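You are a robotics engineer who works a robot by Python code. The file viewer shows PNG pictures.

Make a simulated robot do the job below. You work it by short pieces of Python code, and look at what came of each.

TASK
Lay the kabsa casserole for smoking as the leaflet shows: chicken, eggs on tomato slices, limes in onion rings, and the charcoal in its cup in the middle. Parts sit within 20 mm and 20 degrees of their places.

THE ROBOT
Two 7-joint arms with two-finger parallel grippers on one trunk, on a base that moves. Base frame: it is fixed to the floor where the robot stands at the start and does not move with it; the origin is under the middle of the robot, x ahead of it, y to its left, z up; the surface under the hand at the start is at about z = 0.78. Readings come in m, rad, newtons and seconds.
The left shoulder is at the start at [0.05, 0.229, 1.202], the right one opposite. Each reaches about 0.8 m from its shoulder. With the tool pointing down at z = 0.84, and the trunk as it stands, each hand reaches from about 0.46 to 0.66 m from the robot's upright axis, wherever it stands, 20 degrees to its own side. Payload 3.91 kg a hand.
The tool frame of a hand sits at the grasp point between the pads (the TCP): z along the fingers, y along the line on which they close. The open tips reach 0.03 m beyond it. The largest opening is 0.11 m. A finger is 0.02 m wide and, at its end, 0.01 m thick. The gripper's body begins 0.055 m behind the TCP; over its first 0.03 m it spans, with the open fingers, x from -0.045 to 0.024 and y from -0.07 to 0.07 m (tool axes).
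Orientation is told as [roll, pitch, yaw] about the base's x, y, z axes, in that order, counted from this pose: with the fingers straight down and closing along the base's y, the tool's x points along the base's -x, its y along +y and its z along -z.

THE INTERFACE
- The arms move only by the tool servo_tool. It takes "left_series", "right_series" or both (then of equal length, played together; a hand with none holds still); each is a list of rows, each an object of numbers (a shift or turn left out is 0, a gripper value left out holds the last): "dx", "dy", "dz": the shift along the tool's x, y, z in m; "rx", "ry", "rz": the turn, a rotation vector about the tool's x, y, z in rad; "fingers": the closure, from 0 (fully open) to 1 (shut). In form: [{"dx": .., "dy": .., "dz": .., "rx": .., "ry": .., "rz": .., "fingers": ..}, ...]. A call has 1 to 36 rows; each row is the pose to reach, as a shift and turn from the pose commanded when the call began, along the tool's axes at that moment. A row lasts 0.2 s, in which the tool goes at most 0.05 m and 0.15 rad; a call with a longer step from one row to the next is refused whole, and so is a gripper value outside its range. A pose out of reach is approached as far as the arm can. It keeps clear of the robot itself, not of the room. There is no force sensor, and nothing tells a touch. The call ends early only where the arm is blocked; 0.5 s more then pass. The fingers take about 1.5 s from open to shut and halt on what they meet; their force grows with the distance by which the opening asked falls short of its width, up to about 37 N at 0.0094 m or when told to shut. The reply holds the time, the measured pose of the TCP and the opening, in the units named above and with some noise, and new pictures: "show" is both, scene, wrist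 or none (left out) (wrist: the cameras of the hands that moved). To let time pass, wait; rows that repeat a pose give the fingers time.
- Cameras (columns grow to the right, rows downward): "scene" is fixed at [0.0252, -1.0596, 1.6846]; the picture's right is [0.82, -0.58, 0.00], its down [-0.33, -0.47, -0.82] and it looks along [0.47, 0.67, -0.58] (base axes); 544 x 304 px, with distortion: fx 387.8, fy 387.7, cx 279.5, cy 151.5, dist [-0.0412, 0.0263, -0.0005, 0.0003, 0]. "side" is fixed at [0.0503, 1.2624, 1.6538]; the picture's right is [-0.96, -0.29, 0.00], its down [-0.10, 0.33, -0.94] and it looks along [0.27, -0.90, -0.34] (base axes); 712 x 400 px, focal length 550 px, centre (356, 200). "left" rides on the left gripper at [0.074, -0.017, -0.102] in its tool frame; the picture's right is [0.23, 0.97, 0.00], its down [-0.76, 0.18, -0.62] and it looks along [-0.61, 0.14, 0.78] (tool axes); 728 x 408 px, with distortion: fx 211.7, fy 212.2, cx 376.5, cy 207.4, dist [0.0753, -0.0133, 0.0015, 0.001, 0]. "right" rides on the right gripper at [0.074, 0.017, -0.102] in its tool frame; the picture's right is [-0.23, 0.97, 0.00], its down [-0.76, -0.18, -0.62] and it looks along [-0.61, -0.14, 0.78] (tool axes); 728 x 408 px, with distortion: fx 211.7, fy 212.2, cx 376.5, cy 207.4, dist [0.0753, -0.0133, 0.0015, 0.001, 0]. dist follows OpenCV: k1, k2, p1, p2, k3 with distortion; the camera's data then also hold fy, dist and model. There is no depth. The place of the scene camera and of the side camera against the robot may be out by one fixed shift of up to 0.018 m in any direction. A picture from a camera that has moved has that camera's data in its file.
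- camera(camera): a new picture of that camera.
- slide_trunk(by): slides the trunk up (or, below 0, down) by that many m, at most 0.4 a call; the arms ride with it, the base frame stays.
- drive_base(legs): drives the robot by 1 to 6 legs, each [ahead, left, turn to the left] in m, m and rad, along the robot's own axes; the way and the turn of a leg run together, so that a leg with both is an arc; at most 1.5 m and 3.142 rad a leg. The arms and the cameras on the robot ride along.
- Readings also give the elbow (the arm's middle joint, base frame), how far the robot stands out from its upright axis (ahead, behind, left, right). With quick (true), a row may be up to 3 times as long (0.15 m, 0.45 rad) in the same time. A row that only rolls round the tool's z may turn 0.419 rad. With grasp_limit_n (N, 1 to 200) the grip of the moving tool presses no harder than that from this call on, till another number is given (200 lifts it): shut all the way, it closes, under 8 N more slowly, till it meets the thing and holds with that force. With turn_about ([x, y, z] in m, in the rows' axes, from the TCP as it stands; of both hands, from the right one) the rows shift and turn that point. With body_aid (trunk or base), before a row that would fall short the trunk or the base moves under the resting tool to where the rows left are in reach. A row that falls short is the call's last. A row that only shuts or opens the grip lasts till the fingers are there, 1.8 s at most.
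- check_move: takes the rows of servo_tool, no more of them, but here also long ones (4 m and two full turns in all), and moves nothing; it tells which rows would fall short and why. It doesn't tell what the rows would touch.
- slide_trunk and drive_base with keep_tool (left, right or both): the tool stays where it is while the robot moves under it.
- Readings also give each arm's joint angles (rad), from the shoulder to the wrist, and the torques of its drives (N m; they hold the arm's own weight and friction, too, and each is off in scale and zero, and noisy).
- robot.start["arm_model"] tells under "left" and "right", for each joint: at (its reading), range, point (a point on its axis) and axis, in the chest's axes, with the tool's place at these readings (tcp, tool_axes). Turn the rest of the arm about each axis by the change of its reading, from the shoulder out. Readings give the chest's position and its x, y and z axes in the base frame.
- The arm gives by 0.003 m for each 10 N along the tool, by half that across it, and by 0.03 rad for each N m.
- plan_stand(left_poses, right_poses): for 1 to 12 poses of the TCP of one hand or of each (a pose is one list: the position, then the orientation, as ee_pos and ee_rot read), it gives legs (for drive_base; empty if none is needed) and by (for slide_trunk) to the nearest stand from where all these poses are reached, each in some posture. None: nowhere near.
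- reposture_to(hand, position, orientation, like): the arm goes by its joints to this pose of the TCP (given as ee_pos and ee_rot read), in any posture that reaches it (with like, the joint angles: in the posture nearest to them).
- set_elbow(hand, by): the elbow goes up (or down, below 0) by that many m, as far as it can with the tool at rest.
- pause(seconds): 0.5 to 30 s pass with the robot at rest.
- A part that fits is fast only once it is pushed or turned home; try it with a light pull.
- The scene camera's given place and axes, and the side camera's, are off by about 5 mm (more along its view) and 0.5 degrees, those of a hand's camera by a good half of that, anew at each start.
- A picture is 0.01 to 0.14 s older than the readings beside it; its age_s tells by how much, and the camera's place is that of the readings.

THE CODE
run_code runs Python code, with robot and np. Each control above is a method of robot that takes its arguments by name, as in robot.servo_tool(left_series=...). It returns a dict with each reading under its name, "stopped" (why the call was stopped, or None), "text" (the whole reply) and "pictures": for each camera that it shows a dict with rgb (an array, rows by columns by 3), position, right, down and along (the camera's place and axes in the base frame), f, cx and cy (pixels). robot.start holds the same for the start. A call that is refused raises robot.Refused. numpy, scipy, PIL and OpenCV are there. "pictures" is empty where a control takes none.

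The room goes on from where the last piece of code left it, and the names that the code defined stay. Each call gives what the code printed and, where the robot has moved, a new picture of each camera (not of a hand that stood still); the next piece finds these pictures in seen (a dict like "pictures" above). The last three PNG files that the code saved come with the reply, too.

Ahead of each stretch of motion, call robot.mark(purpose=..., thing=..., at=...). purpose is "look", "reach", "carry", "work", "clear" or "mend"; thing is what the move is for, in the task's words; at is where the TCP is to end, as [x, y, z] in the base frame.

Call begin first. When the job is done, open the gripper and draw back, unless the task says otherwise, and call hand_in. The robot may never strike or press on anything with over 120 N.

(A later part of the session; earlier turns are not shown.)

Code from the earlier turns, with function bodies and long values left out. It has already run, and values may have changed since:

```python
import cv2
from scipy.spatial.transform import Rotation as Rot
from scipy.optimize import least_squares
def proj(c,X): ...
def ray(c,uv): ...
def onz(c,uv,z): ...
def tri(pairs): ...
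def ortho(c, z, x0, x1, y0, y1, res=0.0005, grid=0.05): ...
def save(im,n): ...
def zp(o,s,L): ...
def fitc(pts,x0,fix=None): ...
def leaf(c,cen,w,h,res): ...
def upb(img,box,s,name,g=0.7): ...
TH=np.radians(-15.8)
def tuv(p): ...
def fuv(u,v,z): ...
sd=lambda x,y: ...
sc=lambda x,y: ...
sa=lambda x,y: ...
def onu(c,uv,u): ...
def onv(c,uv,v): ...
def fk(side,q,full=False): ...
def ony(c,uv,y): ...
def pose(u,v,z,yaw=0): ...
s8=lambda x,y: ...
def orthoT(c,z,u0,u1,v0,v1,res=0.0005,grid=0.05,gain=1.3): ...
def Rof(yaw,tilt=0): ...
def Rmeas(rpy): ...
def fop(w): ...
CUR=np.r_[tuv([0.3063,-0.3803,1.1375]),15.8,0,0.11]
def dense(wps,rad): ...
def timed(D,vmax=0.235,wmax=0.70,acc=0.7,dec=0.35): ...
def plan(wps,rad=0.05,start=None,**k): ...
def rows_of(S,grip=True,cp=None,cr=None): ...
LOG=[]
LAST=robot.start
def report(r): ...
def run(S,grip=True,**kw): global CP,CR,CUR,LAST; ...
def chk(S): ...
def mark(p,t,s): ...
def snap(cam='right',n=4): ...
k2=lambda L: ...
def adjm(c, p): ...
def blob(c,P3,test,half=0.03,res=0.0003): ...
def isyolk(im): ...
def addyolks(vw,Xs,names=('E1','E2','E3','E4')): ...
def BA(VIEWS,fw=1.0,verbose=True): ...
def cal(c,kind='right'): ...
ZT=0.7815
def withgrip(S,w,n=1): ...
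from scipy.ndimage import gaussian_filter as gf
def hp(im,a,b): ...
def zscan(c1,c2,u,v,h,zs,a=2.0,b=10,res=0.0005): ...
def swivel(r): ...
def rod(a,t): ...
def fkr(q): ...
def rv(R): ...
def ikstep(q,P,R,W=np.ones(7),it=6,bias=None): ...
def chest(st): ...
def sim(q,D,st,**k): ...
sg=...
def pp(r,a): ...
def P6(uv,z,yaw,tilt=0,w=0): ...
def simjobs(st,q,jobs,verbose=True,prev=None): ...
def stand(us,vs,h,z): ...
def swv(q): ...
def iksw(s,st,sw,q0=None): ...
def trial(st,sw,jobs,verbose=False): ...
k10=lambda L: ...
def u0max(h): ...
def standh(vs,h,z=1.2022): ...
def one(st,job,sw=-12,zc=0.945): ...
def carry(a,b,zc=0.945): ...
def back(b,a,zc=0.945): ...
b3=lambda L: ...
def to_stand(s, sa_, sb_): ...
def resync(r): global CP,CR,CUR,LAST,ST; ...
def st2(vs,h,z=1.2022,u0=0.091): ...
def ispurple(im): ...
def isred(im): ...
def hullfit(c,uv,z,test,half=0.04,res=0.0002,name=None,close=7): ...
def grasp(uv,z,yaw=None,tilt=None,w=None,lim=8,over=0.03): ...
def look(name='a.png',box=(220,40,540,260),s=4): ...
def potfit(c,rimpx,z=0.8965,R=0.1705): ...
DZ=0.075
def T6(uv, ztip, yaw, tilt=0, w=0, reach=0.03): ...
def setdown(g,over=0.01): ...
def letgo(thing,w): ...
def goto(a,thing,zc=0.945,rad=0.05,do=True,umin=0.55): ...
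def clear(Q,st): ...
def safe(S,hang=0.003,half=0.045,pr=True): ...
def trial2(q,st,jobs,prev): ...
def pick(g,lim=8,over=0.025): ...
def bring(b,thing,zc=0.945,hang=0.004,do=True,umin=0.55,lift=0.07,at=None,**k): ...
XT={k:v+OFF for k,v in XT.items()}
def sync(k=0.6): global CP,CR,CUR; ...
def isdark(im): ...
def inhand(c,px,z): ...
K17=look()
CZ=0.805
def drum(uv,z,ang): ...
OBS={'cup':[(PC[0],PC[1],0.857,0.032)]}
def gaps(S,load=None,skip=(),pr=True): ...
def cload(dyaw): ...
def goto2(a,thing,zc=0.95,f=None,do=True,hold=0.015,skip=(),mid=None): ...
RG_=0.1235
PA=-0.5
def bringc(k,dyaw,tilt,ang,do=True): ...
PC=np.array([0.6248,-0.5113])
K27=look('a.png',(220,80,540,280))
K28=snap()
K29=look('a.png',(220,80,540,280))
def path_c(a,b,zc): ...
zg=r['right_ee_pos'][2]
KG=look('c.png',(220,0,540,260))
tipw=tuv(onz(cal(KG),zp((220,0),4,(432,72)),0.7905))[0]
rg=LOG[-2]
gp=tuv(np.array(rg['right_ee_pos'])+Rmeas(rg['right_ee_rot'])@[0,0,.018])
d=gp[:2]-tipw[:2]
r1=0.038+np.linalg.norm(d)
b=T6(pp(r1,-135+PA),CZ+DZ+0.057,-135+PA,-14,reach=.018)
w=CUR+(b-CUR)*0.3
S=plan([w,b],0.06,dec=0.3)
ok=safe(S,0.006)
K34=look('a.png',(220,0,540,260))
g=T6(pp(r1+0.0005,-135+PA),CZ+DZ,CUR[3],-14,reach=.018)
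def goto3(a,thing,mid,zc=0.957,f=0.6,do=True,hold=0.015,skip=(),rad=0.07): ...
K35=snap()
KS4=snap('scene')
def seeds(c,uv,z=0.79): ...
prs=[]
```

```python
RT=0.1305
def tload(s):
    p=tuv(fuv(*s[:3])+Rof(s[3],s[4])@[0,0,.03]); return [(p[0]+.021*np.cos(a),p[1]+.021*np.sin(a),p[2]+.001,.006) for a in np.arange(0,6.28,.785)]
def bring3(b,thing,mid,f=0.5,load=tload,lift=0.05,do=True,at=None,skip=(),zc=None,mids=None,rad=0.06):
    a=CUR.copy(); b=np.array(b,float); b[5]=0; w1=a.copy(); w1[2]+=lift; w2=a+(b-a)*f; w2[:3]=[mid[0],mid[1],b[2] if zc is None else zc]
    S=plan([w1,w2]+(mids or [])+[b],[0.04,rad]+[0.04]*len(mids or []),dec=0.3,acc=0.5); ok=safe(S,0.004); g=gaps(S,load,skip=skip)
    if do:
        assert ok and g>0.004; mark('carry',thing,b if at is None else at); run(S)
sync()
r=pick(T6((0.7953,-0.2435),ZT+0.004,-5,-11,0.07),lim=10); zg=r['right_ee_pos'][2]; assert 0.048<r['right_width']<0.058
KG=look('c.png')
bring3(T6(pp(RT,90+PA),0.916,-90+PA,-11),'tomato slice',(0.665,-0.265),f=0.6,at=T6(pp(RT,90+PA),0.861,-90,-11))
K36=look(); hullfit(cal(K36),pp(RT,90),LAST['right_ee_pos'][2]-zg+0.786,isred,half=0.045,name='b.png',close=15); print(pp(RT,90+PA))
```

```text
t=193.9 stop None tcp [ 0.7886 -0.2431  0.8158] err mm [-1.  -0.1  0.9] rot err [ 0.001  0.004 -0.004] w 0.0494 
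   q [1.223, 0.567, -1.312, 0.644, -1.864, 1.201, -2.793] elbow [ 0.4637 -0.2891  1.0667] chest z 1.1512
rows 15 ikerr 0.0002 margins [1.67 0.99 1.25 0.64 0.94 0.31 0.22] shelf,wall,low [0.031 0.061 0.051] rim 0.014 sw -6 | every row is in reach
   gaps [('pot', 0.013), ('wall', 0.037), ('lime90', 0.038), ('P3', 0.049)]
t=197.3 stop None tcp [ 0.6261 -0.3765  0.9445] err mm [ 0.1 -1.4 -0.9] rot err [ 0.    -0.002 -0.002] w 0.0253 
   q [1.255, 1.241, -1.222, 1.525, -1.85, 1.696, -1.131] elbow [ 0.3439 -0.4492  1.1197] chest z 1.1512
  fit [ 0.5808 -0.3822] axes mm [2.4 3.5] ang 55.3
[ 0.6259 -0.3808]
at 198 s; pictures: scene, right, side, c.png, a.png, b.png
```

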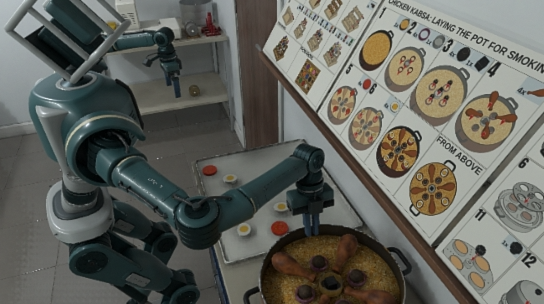

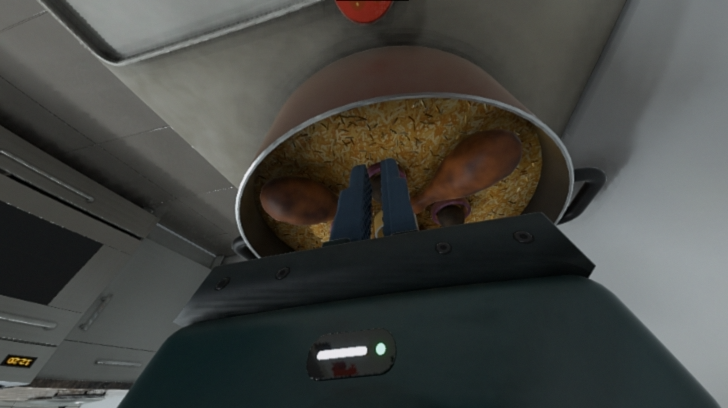

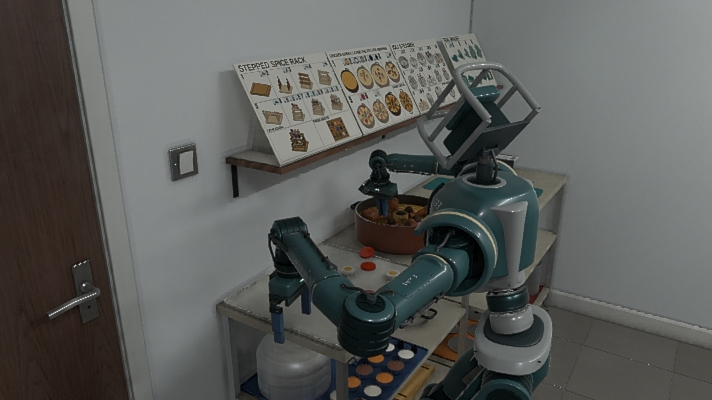

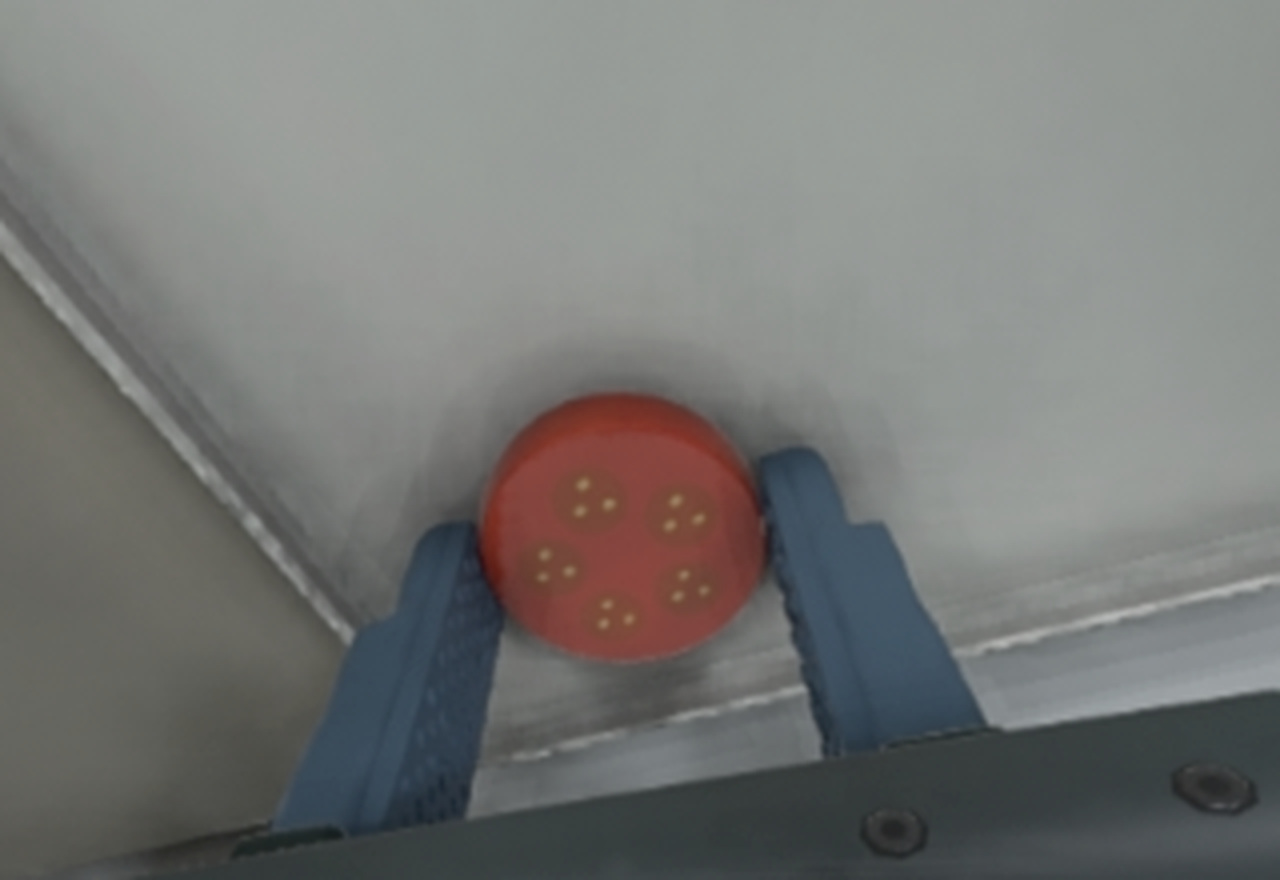

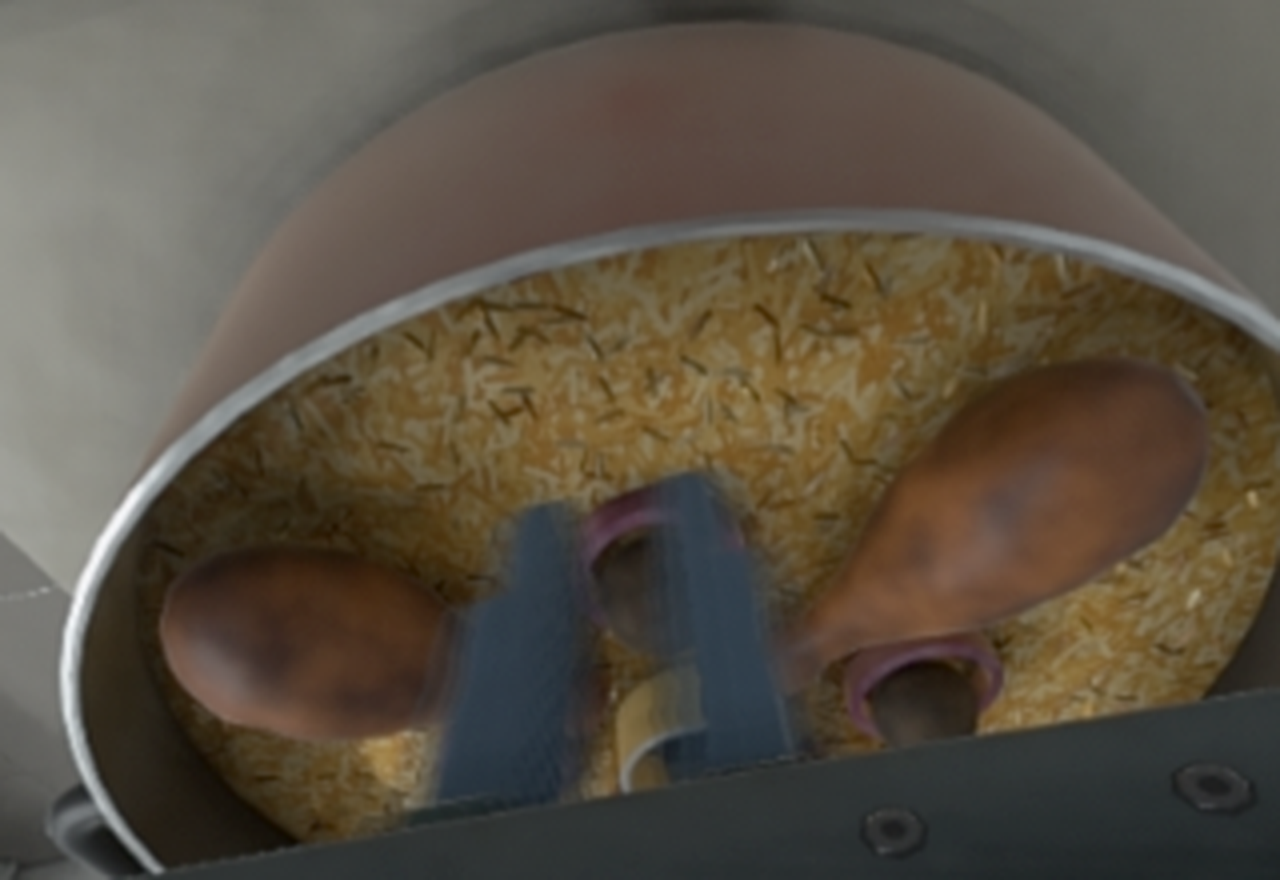

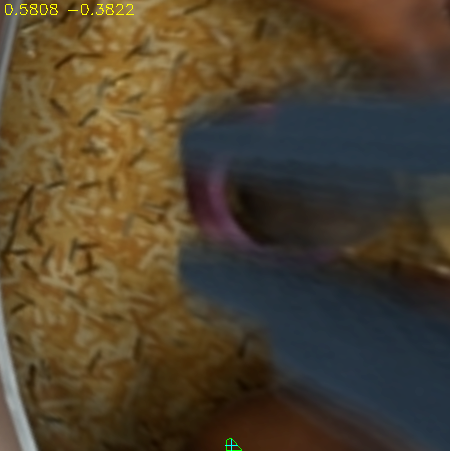

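```python
K37=snap(n=6); KS5b=snap('scene',6); KD5=snap('side',8); KL6=snap('left',6)
upb(K37['rgb'],(260,0,480,110),6,'a.png'); upb(KD5['rgb'],(325,230,415,285),15,'b.png')
save(np.hstack([orthoT(cal(K37),0.79,0.54,0.72,-0.40,-0.24,0.0003,0.02),orthoT(cal(KD5,'side'),0.79,0.54,0.72,-0.40,-0.24,0.0003,0.02)]),'c.png')
```

```text
at 198 s; pictures: a.png, b.png, c.png
```

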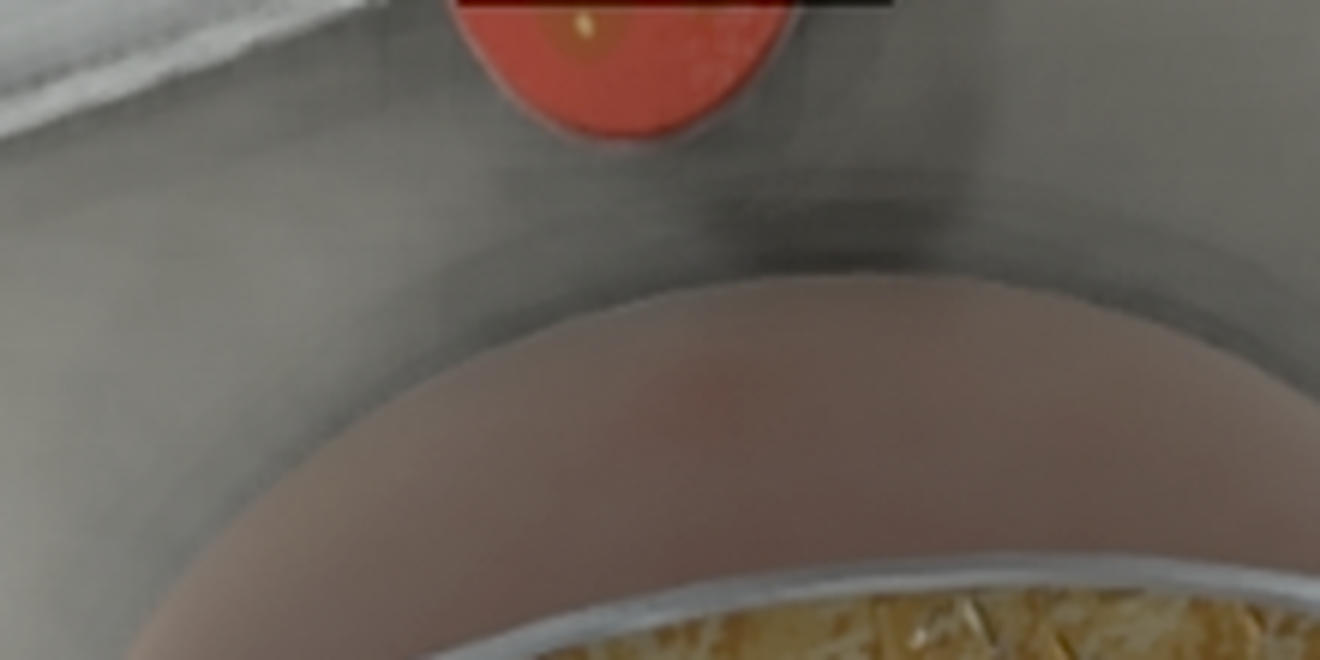

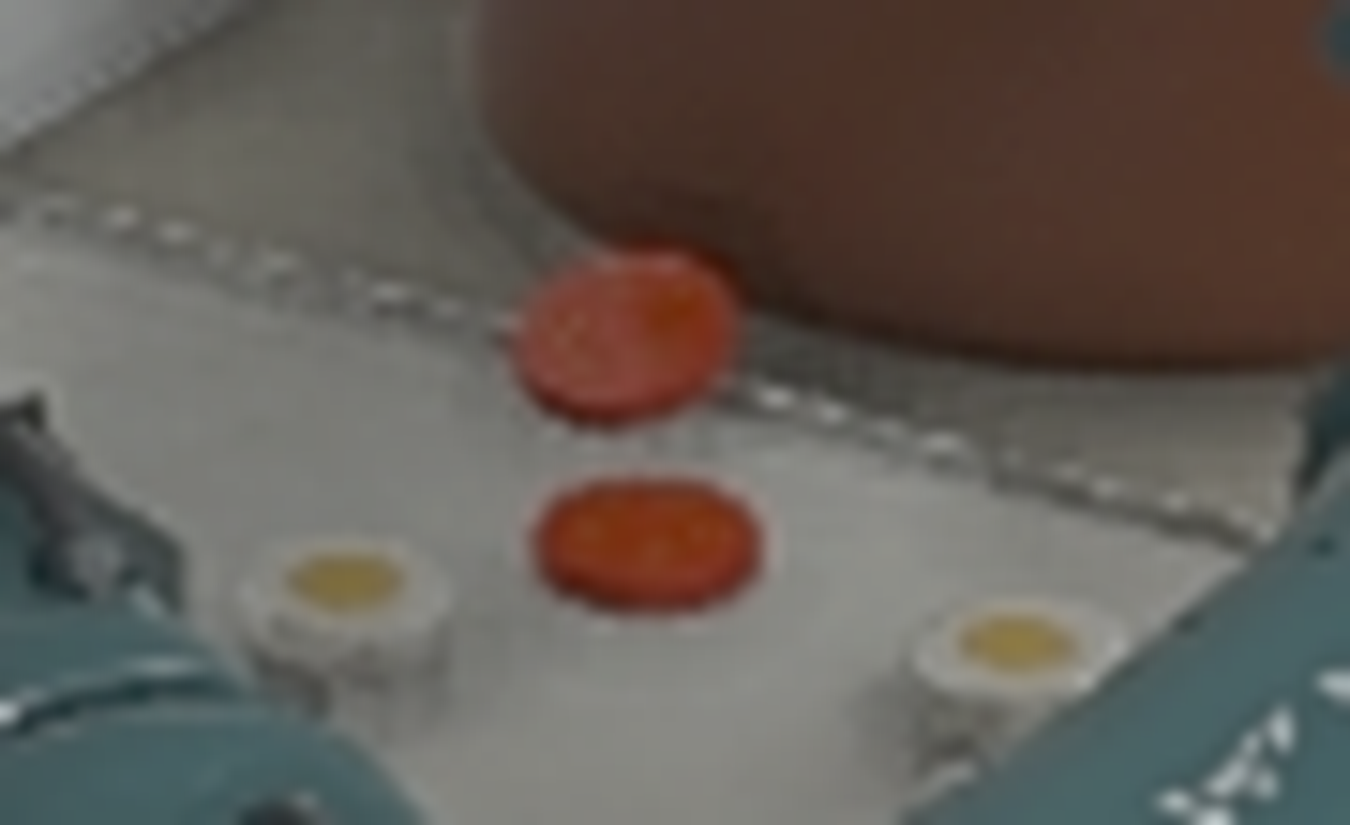

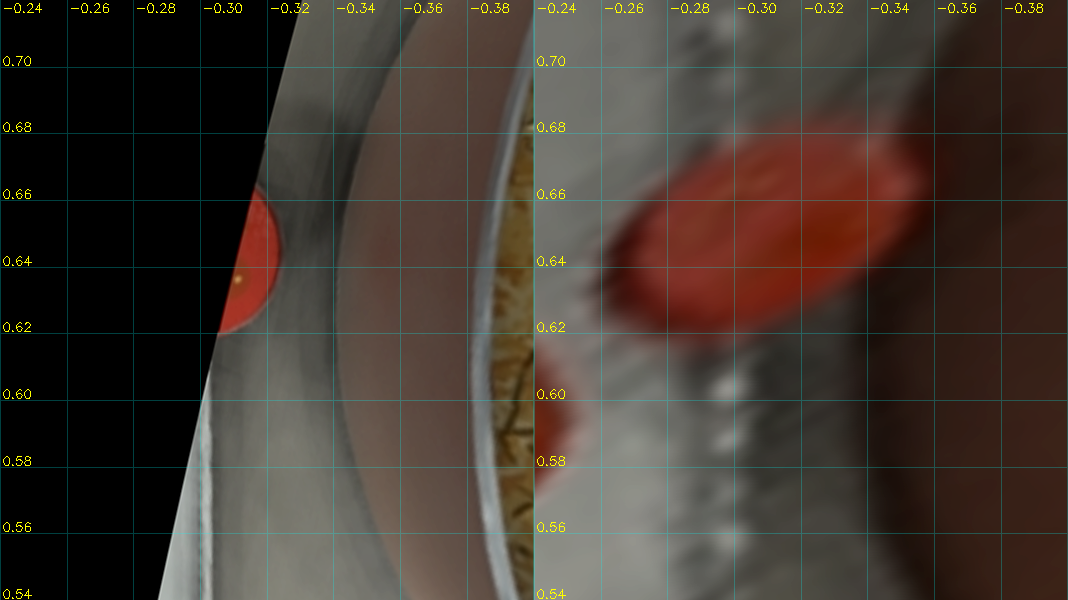

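```python
a=T6((0.642,-0.275),0.838,-90,-17,0.072); w=CUR.copy(); w[:2]=[0.638,-0.272]; w[4]=-16; w[2]=0.945
S=plan([w,a],0.035); S[:,5]=0.072; ok=safe(S,0,0.05); g=gaps(S); assert ok and g>0.006
mark('mend','tomato slice',a); run(S)
K38=look('a.png',(220,0,540,260)); save(orthoT(cal(K38),0.797,0.58,0.70,-0.35,-0.23,0.00015,0.01),'b.png'); KD6=snap('side',8); upb(KD6['rgb'],(325,230,415,285),12,'c.png')
```

```text
rows 7 ikerr 0.0002 margins [1.68 1.33 1.24 0.92 0.85 0.2  1.89] shelf,wall,low [0.034 0.173 0.088] rim 0.018 sw -5 | every row is in reach
   gaps [('pot', 0.017), ('P3', 0.048), ('P2', 0.051), ('lime90', 0.057)]
t=200.2 stop None tcp [ 0.6423 -0.2686  0.8668] err mm [ 0.3 -2.3  0.1] rot err [ 0.     0.006 -0.001] w 0.0722 
   q [1.168, 0.951, -1.312, 1.515, -2.018, 1.684, -0.852] elbow [ 0.4045 -0.3958  1.0776] chest z 1.1512
at 200 s; pictures: scene, right, side, a.png, b.png, c.png
```

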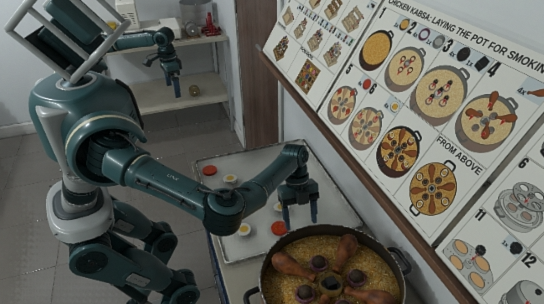

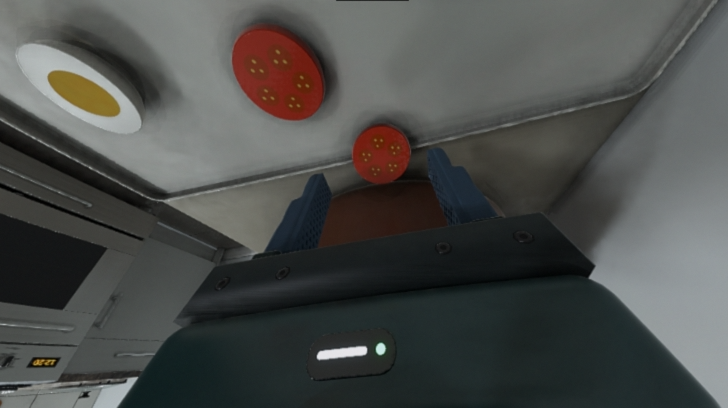

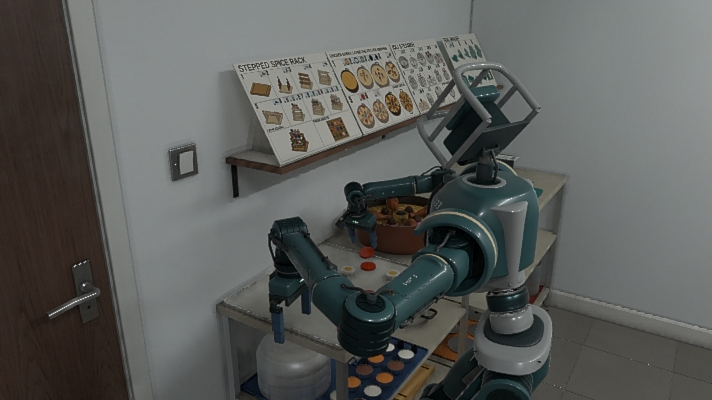

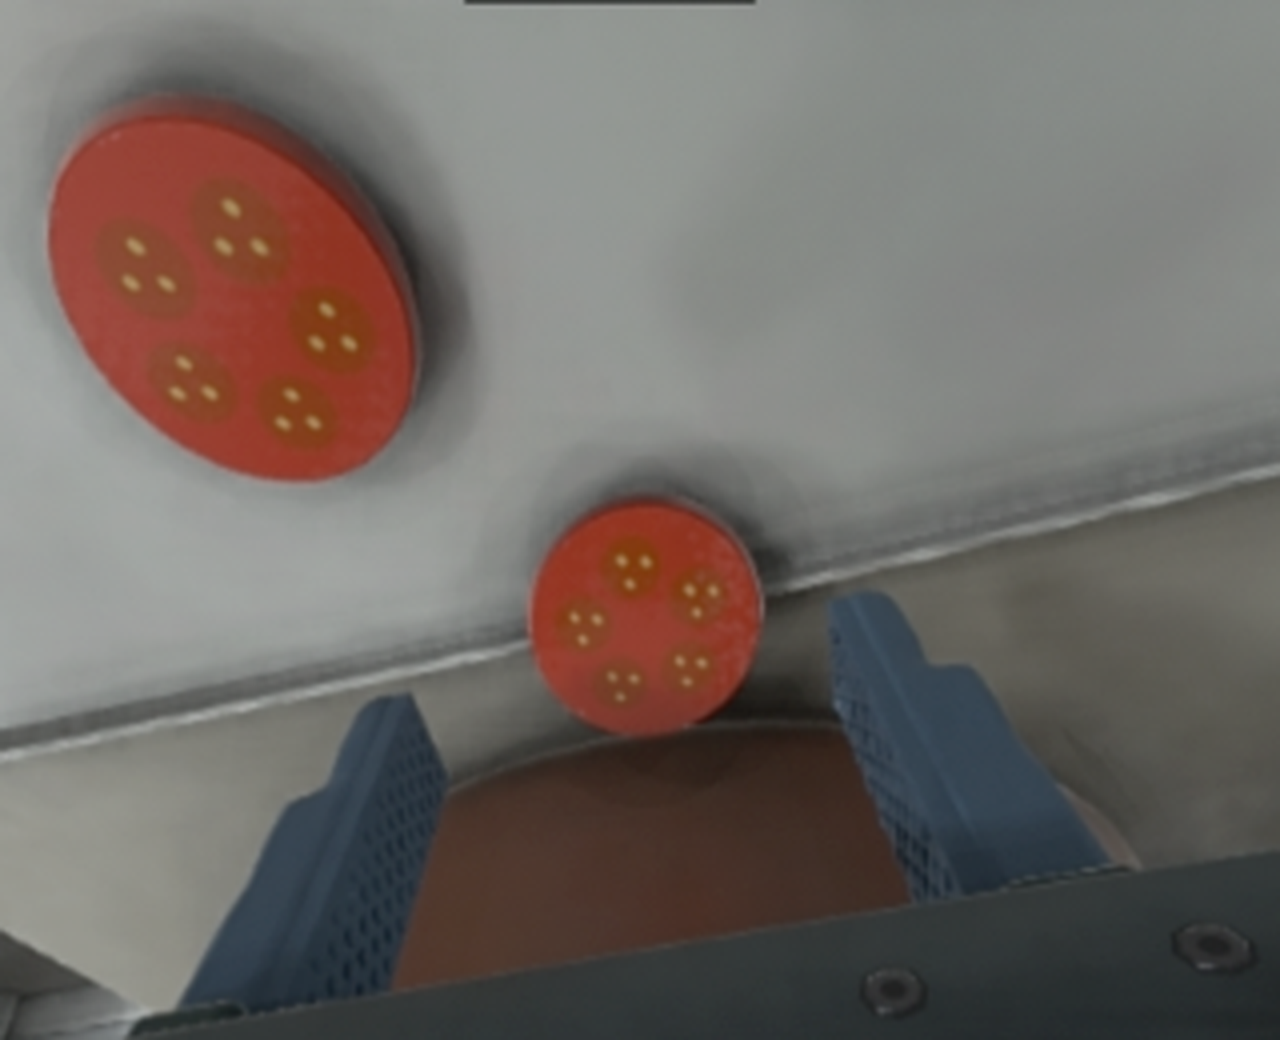

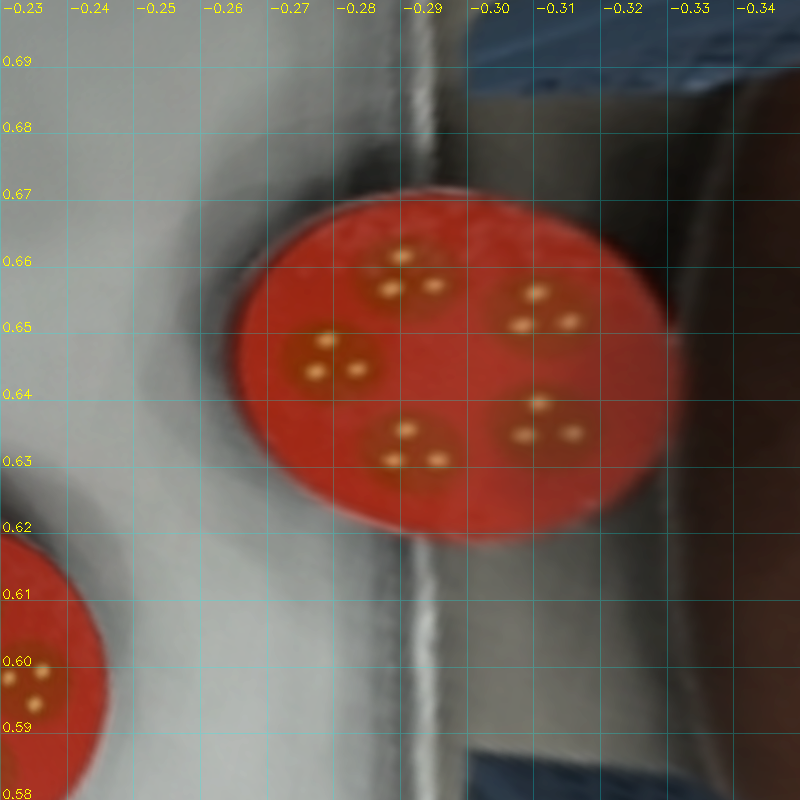

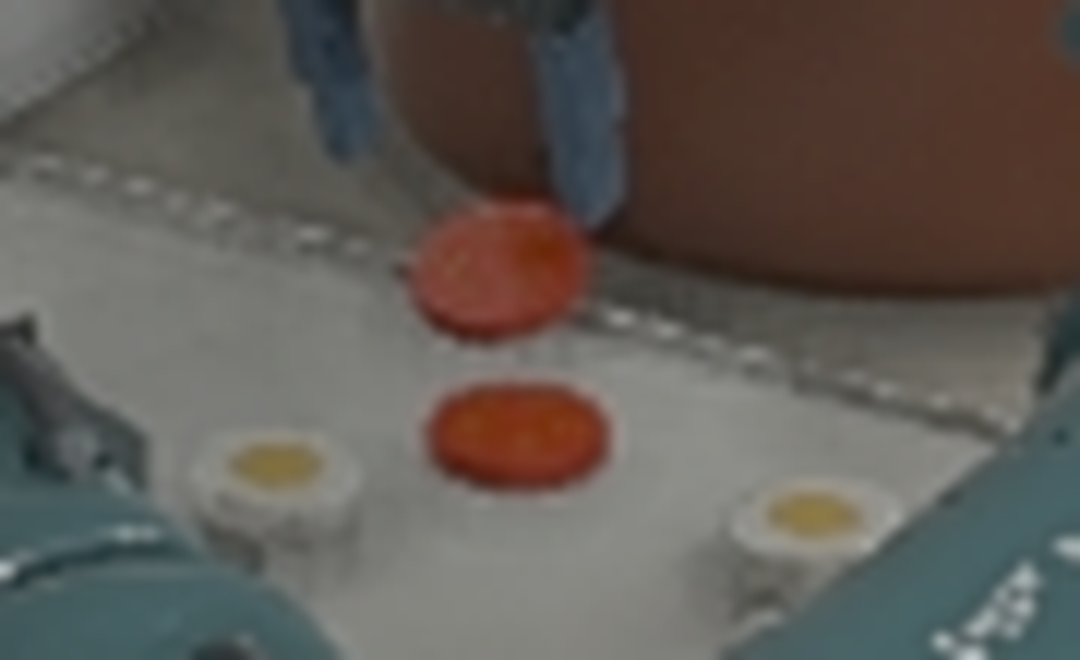

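```python
z4=lambda L: zp((220,0),4,L); c=cal(K38)
T1s=[[(231,208),(224,246),(260,247)],[(327,311),(318,344),(350,344)],[(291,396),(284,423),(314,422)],[(184,363),(177,394),(210,393)],[(135,246),(131,284),(166,284)]]
W=np.array([tuv(onz(c,z4(g_),0.790)).mean(0) for g_ in T1s]); cen=W.mean(0); rs=np.linalg.norm(W-cen,axis=1); print('T1',cen,rs)
top=tuv(onz(c,z4([(165,113),(50,225),(100,385),(290,481),(410,385),(380,245),(280,150)]),0.790)); print('T1 top r',np.linalg.norm(top-cen,axis=1))
for zb in (0.779,0.781,0.783): print(zb,np.linalg.norm(tuv(onz(c,z4([(185,94),(290,132),(350,185)]),zb))[:,:2]-cen[:2],axis=1))
T3s=[[(621,561),(646,561),(629,584)],[(689,591),(713,591),(697,612)],[(680,661),(702,663),(687,682)],[(612,679),(634,679),(620,696)],[(575,618),(597,619),(583,639)]]
ob=np.array([z4(g_).mean(0) for g_ in T3s]); edge=z4([(650,505),(535,620),(575,707),(650,736),(730,698),(760,610),(720,530),(570,535)])
e37=zp((260,0),6,[(465,20),(520,95),(620,135),(720,90),(785,20)]); sc_=zp((325,230),15,[(628,328)]); rr=rs.mean(); Rt=np.linalg.norm(top-cen,axis=1).mean()
def mdl(p):
    R=Rot.from_euler('z',TH).as_matrix()@Rot.from_euler('xy',p[3:5]).as_matrix(); return fuv(*p[:3]),R
def f(p):
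    C0,R=mdl(p); a=p[5]+np.arange(5)*2*np.pi/5*sg; Pn=C0+(np.c_[np.cos(a),np.sin(a),0*a]*rr)@R.T; r=[(proj(c,Pn)-ob).ravel()/0.2]
    for cc,E in ((c,edge),(cal(K37),e37)):
        D=ray(cc,E); t=((C0-cc['position'])@R[:,2])/(D@R[:,2]); r.append((np.linalg.norm(cc['position']+D*t[:,None]-C0,axis=1)-Rt)/0.0005)
    r.append((proj(cal(KD5,'side'),C0)-sc_).ravel()/0.7); return np.concatenate(r)
for sg in (1,-1):
    o=least_squares(f,[0.645,-0.293,0.8,-0.3,0,1.57],x_scale=[.01,.01,.01,.1,.1,.1]); print(sg,o.cost,o.x[:3],np.degrees(o.x[3:5]))
```

```text
T1 [ 0.5933 -0.2234  0.79  ] [0.0142 0.0142 0.0141 0.0142 0.0141]
T1 top r [0.0271 0.026  0.0276 0.0262 0.0266 0.0278 0.0272]
0.779 [0.0261 0.0258 0.0258]
0.781 [0.0266 0.0266 0.0265]
0.783 [0.0272 0.0273 0.0272]
1 20680.771107663604 [ 0.6433 -0.2995  0.795 ] [ -6.8476 -44.4385]
-1 45.98563325340996 [ 0.6455 -0.2959  0.798 ] [-18.7107   0.0658]
at 200 s; pictures: none, as the robot has not moved
```

```python
sync(0.8)
g=T6((0.6452,-0.2974),0.7910,-90,-18.7,0.072); n_=np.array([0,np.sin(np.radians(18.7)),np.cos(np.radians(18.7))]); h=g.copy(); h[:3]+=0.025*n_
S=plan([h,g],0.012,dec=0.12); gaps(S); mark('mend','tomato slice',g)
r=run(withgrip(S,0),grasp_limit_n=10); GP=r
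KG=look('a.png',(260,80,500,240),5); KD7=snap('side',8); upb(KD7['rgb'],(325,230,415,285),12,'c.png')
```

```text
gaps [('pot', 0.028), ('P3', 0.081), ('P2', 0.093), ('E3', 0.102)]
t=203.4 stop None tcp [ 0.6457 -0.2863  0.821 ] err mm [0.5 1.5 1.6] rot err [ 0.002  0.003 -0.002] w 0.0508 
   q [1.1, 0.937, -1.347, 1.428, -2.073, 1.581, -0.881] elbow [ 0.4061 -0.3899  1.0622] chest z 1.1512
at 203 s; pictures: scene, right, side, a.png, c.png
```

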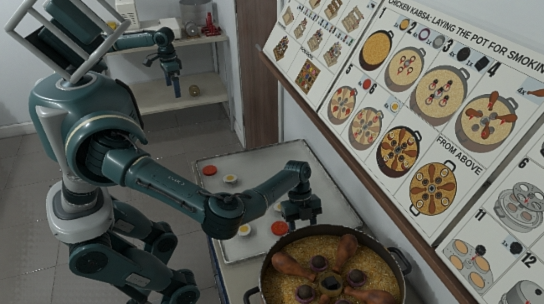

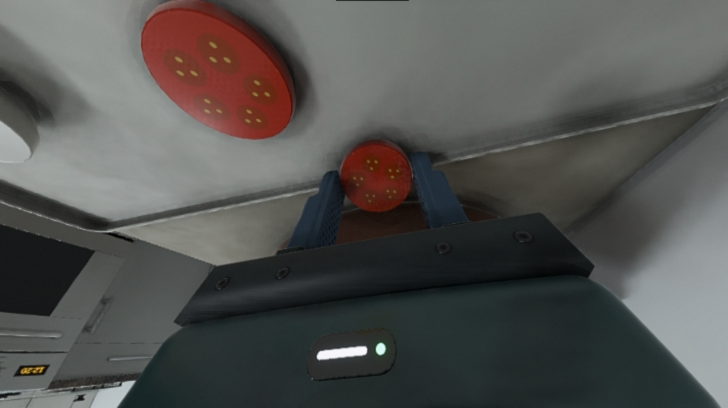

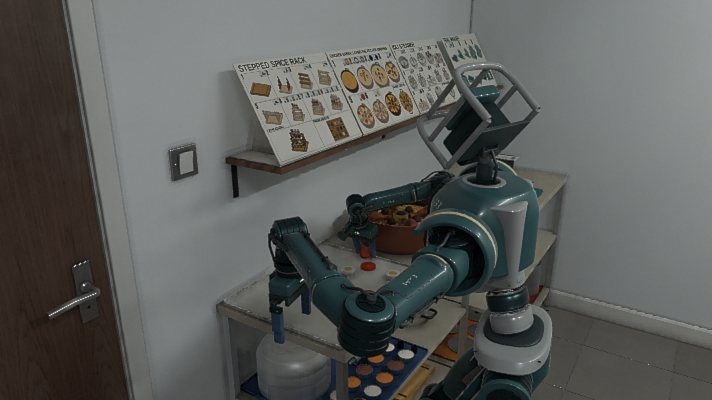

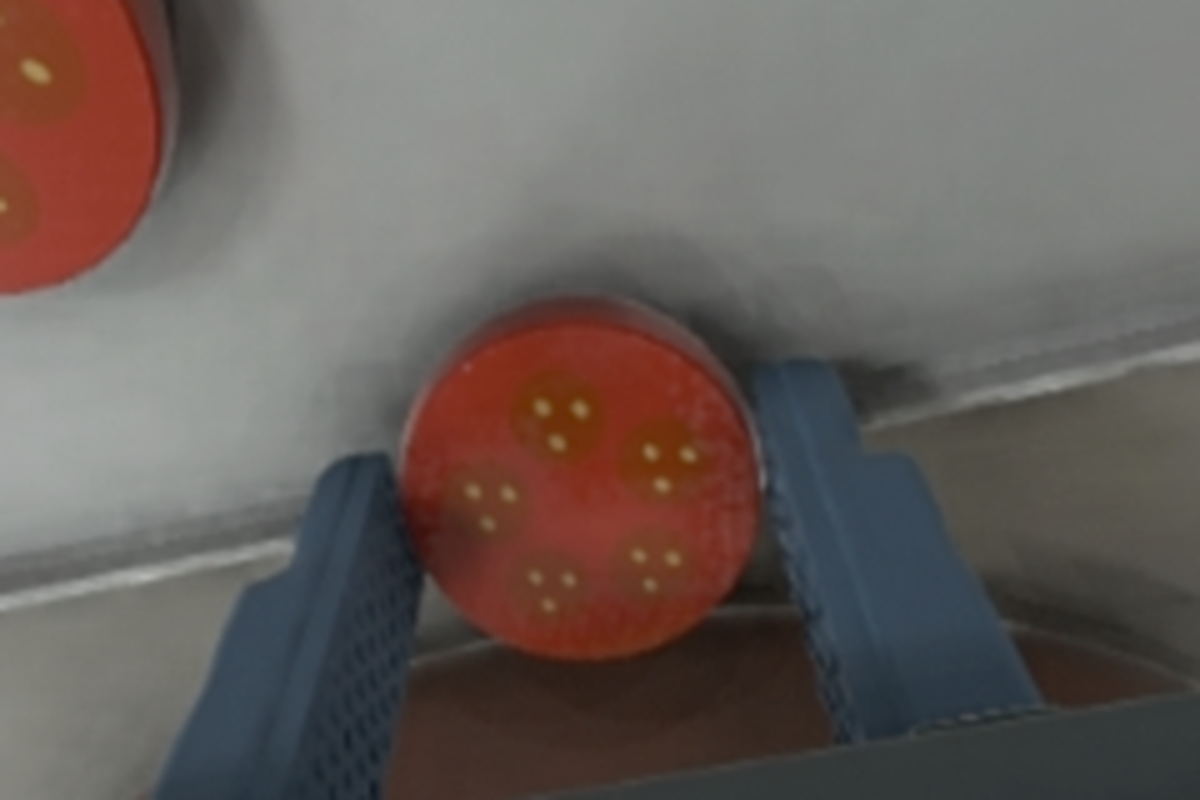

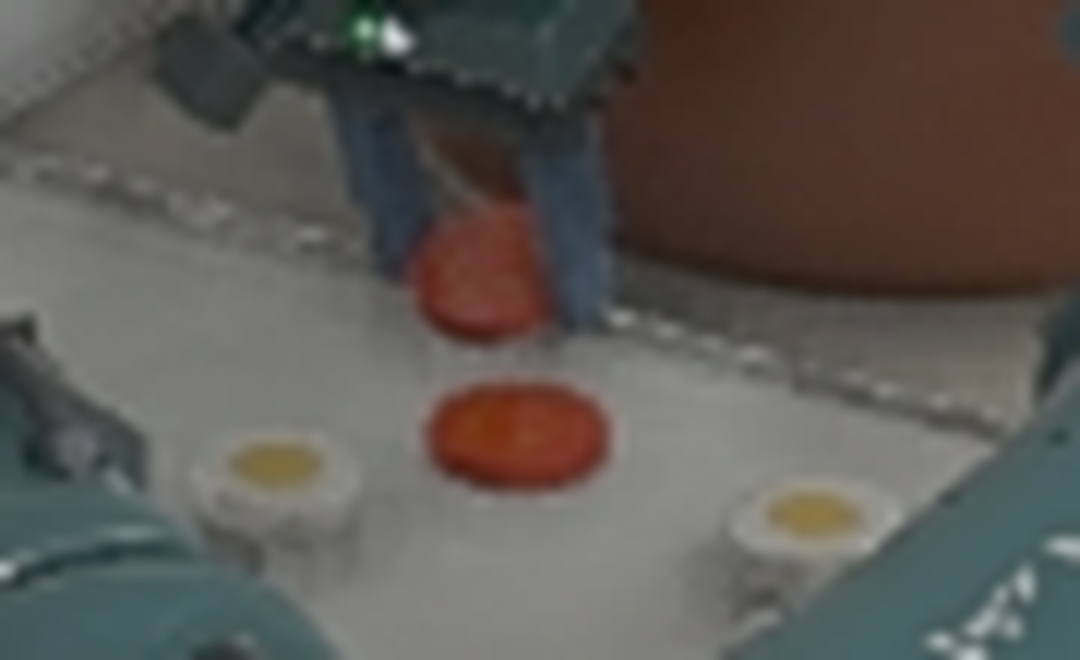

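```python
def seedpose(K_,r,pts,sg=-1,a0=1.57):
    c=cal(K_); ob=np.array([np.mean(g_,0) for g_ in pts]); Rm=Rmeas(r['right_ee_rot']); P=np.array(r['right_ee_pos'])
    def f(p):
        R=Rm@Rot.from_euler('xy',p[3:5]).as_matrix(); a=p[5]+np.arange(5)*2*np.pi/5*sg
        return (proj(c,P+Rm@p[:3]+(np.c_[np.cos(a),np.sin(a),0*a]*0.01416)@R.T)-ob).ravel()
    best=min((least_squares(f,[0,0,0.025,0,0,a_],x_scale=[.01]*3+[.1]*3) for a_ in (0,1.5,3,4.5)),key=lambda o:o.cost)
    print('in hand: top centre',best.x[:3],'tilt',np.degrees(best.x[3:5]).round(1),'cost %.2f'%best.cost); return best.x
z5=lambda L: zp((260,80),5,L)
pts=[z5(g_) for g_ in [[(543,408),(580,409),(557,442)],[(651,453),(689,454),(662,486)],[(639,556),(673,559),(651,585)],[(536,578),(569,580),(549,606)],[(473,491),(509,494),(488,524)]]]
for sg in (1,-1): seedpose(KG,GP,pts,sg)
```

```text
in hand: top centre [-0.0087  0.0008  0.0338] tilt [-1.3 -8.9] cost 0.05
in hand: top centre [-0.0087  0.0008  0.0338] tilt [  1.3 171.1] cost 0.05
at 203 s; pictures: none, as the robot has not moved
```

```python
def seedpose(K_,r,pts,sg=1):
    c=cal(K_); ob=np.array([np.mean(g_,0) for g_ in pts]); Rm=Rmeas(r['right_ee_rot']); P=np.array(r['right_ee_pos'])
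    def f(p,zfix):
        R=Rm@Rot.from_euler('xy',p[3:5]).as_matrix(); a=p[5]+np.arange(5)*2*np.pi/5*sg
        return np.r_[(proj(c,P+Rm@p[:3]+(np.c_[np.cos(a),p[6]*np.sin(a),0*a]*0.01416)@R.T)-ob).ravel(),(p[2]-zfix)*3000]
    for zfix in (0.021,0.025,0.029,0.033):
        best=min((least_squares(f,[0,0,0.025,0,0,a_,1],args=(zfix,),x_scale=[.01]*3+[.1]*4) for a_ in (0,1.5,3,4.5)),key=lambda o:o.cost)
        print('top centre',best.x[:3],'tilt',np.degrees(best.x[3:5]).round(1),'y scale %.3f'%best.x[6],'cost %.2f'%best.cost)
seedpose(KG,GP,pts)
save(np.hstack([orthoT(cal(K_),0.798,0.60,0.69,-0.345,-0.255,0.00015,0.01) for K_ in (K38,KG)]),'b.png')
# the expected picture of the pattern if the slice had not moved since the hover
C0,R=mdl(o.x); a=o.x[5]-np.arange(5)*2*np.pi/5; Pn=C0+(np.c_[np.cos(a),np.sin(a),0*a]*rr)@R.T
print(proj(cal(KG),Pn).round(1),np.array([g_.mean(0) for g_ in pts]).round(1)); print(proj(cal(K38),Pn).round(1),ob.round(1))
```

```text
top centre [-0.0012  0.0025  0.021 ] tilt [ -1.7 181.9] y scale -0.899 cost 0.01
top centre [-0.0035  0.002   0.025 ] tilt [ 1.  -1.2] y scale 0.929 cost 0.00
top centre [-0.0059  0.0014  0.029 ] tilt [ 0.2 -4.5] y scale 0.960 cost 0.01
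top centre [-0.0082  0.0009  0.033 ] tilt [-0.9 -8.1] y scale 0.992 cost 0.04
[[367.8 162. ]
 [390.8 170.7]
 [387.9 191.3]
 [365.7 195.7]
 [352.5 178.8]] [[371.5 163.4]
 [393.  172.4]
 [390.4 192.8]
 [369.8 197.1]
 [357.5 180.1]]
[[377.4 141.7]
 [395.  149. ]
 [392.5 166.6]
 [374.9 170.4]
 [365.1 155.8]] [[377.5 141.7]
 [394.4 149. ]
 [391.9 166.7]
 [375.  170.7]
 [365.8 155.8]]
at 203 s; pictures: b.png
```

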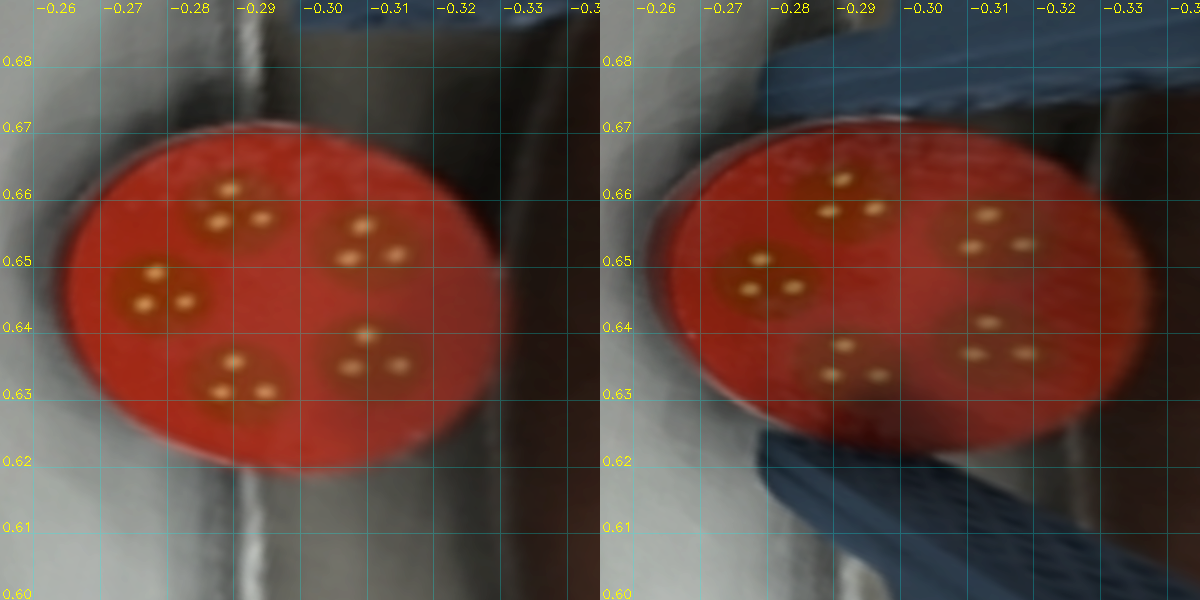

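```python
def seedpx(K_):
    im=K_['rgb'][140:215,335:420]; im=cv2.resize(im,None,fx=5,fy=5,interpolation=cv2.INTER_CUBIC)
    red=isred(cv2.GaussianBlur(im,(0,0),3)); red=cv2.erode(cv2.morphologyEx(red.astype(np.uint8),cv2.MORPH_CLOSE,np.ones((41,41),np.uint8)),np.ones((41,41),np.uint8))>0
    g=im[...,1].astype(float); d=(gf(g,3)-gf(g,12))*red
    from scipy.ndimage import maximum_filter
    ys,xs=np.nonzero((d==maximum_filter(d,15))&(d>0)); i=np.argsort(-d[ys,xs])[:15]
    return (np.c_[xs[i],ys[i]].mean(0)+.5)/5+[335,140]-.5
h=CUR.copy(); h[:3]+=0.045*n_; h[4]=-15
mark('carry','tomato slice',T6(pp(RT,90+PA),0.86,-90,0))
run(plan([h],acc=0.3,dec=0.3),grasp_limit_n=6); K39=look('a.png',(260,80,500,240),5); print(seedpx(KG),seedpx(K39))
```

```text
t=204.6 stop None tcp [ 0.6453 -0.2741  0.862 ] err mm [ 0.1 -0.8 -0. ] rot err [-0.004  0.    -0.001] w 0.0464 
   q [1.154, 0.965, -1.3, 1.497, -2.004, 1.651, -0.88] elbow [ 0.4033 -0.3933  1.0782] chest z 1.1512
[376.4267 181.1867] [377.5867 174.1867]
at 205 s; pictures: scene, right, side, a.png
```

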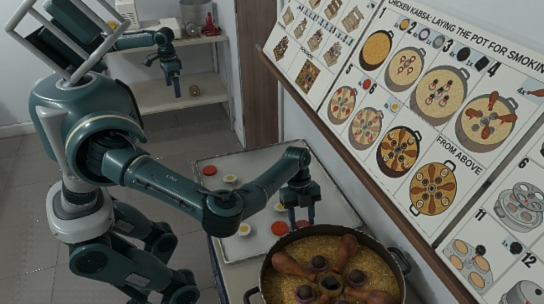

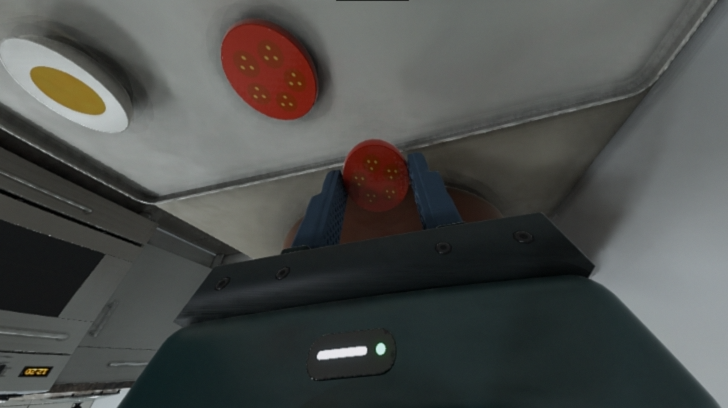

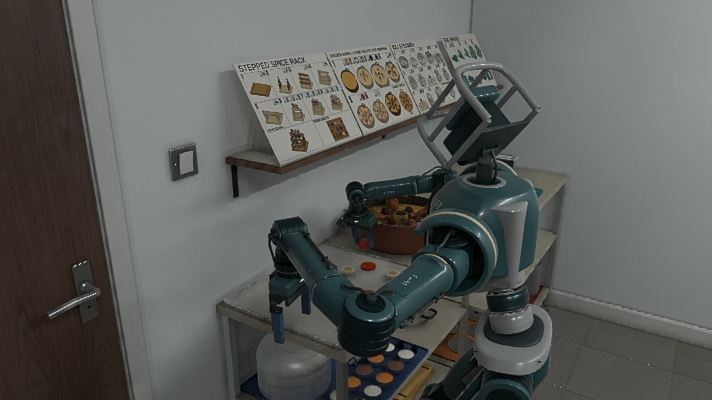

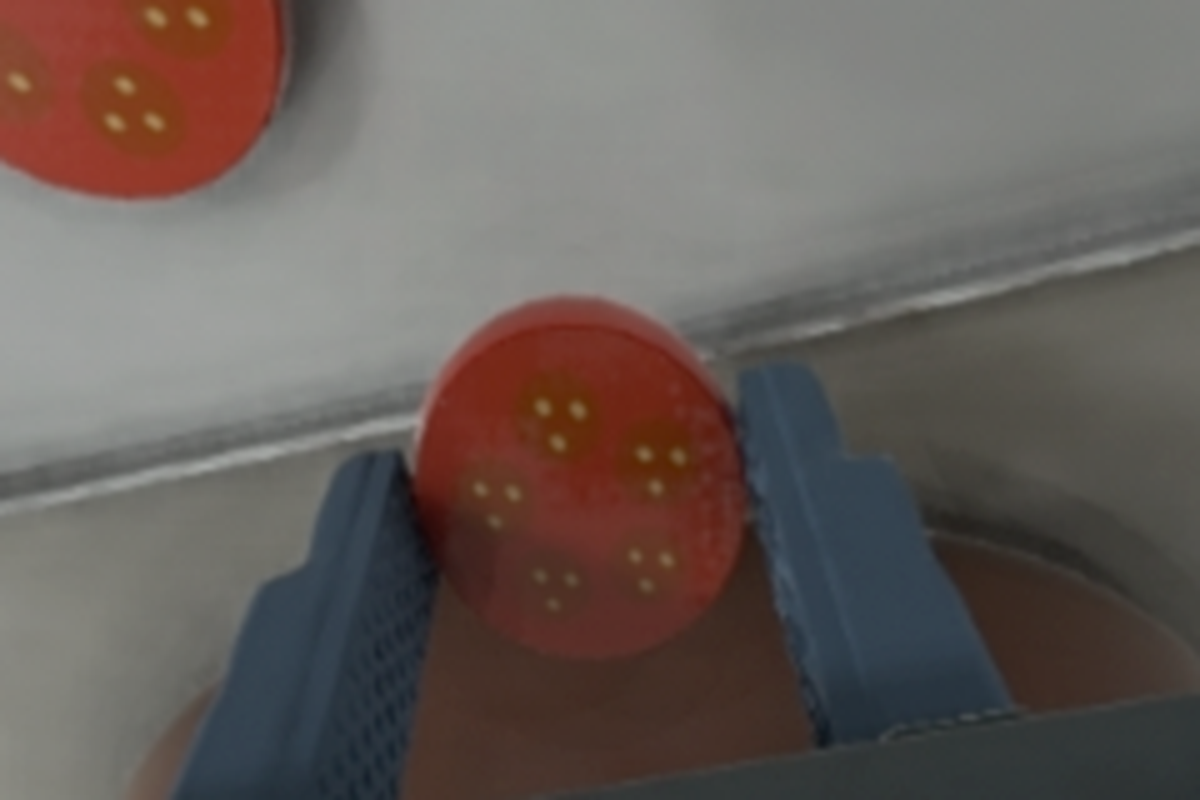

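```python
h=CUR.copy(); h[2]=0.885; h[4]=-11; h[1]-=0.002
run(plan([h],acc=0.3,dec=0.3),grasp_limit_n=2.5); K40=look('a.png',(260,80,500,240),5)
```

```text
t=205.7 stop None tcp [ 0.6447 -0.2732  0.8862] err mm [-0.5  2.2  1.2] rot err [-0.     0.003 -0.001] w 0.0464 
   q [1.175, 1.007, -1.255, 1.517, -1.929, 1.656, -0.915] elbow [ 0.3951 -0.4038  1.0889] chest z 1.1511
at 206 s; pictures: scene, right, side, a.png
```

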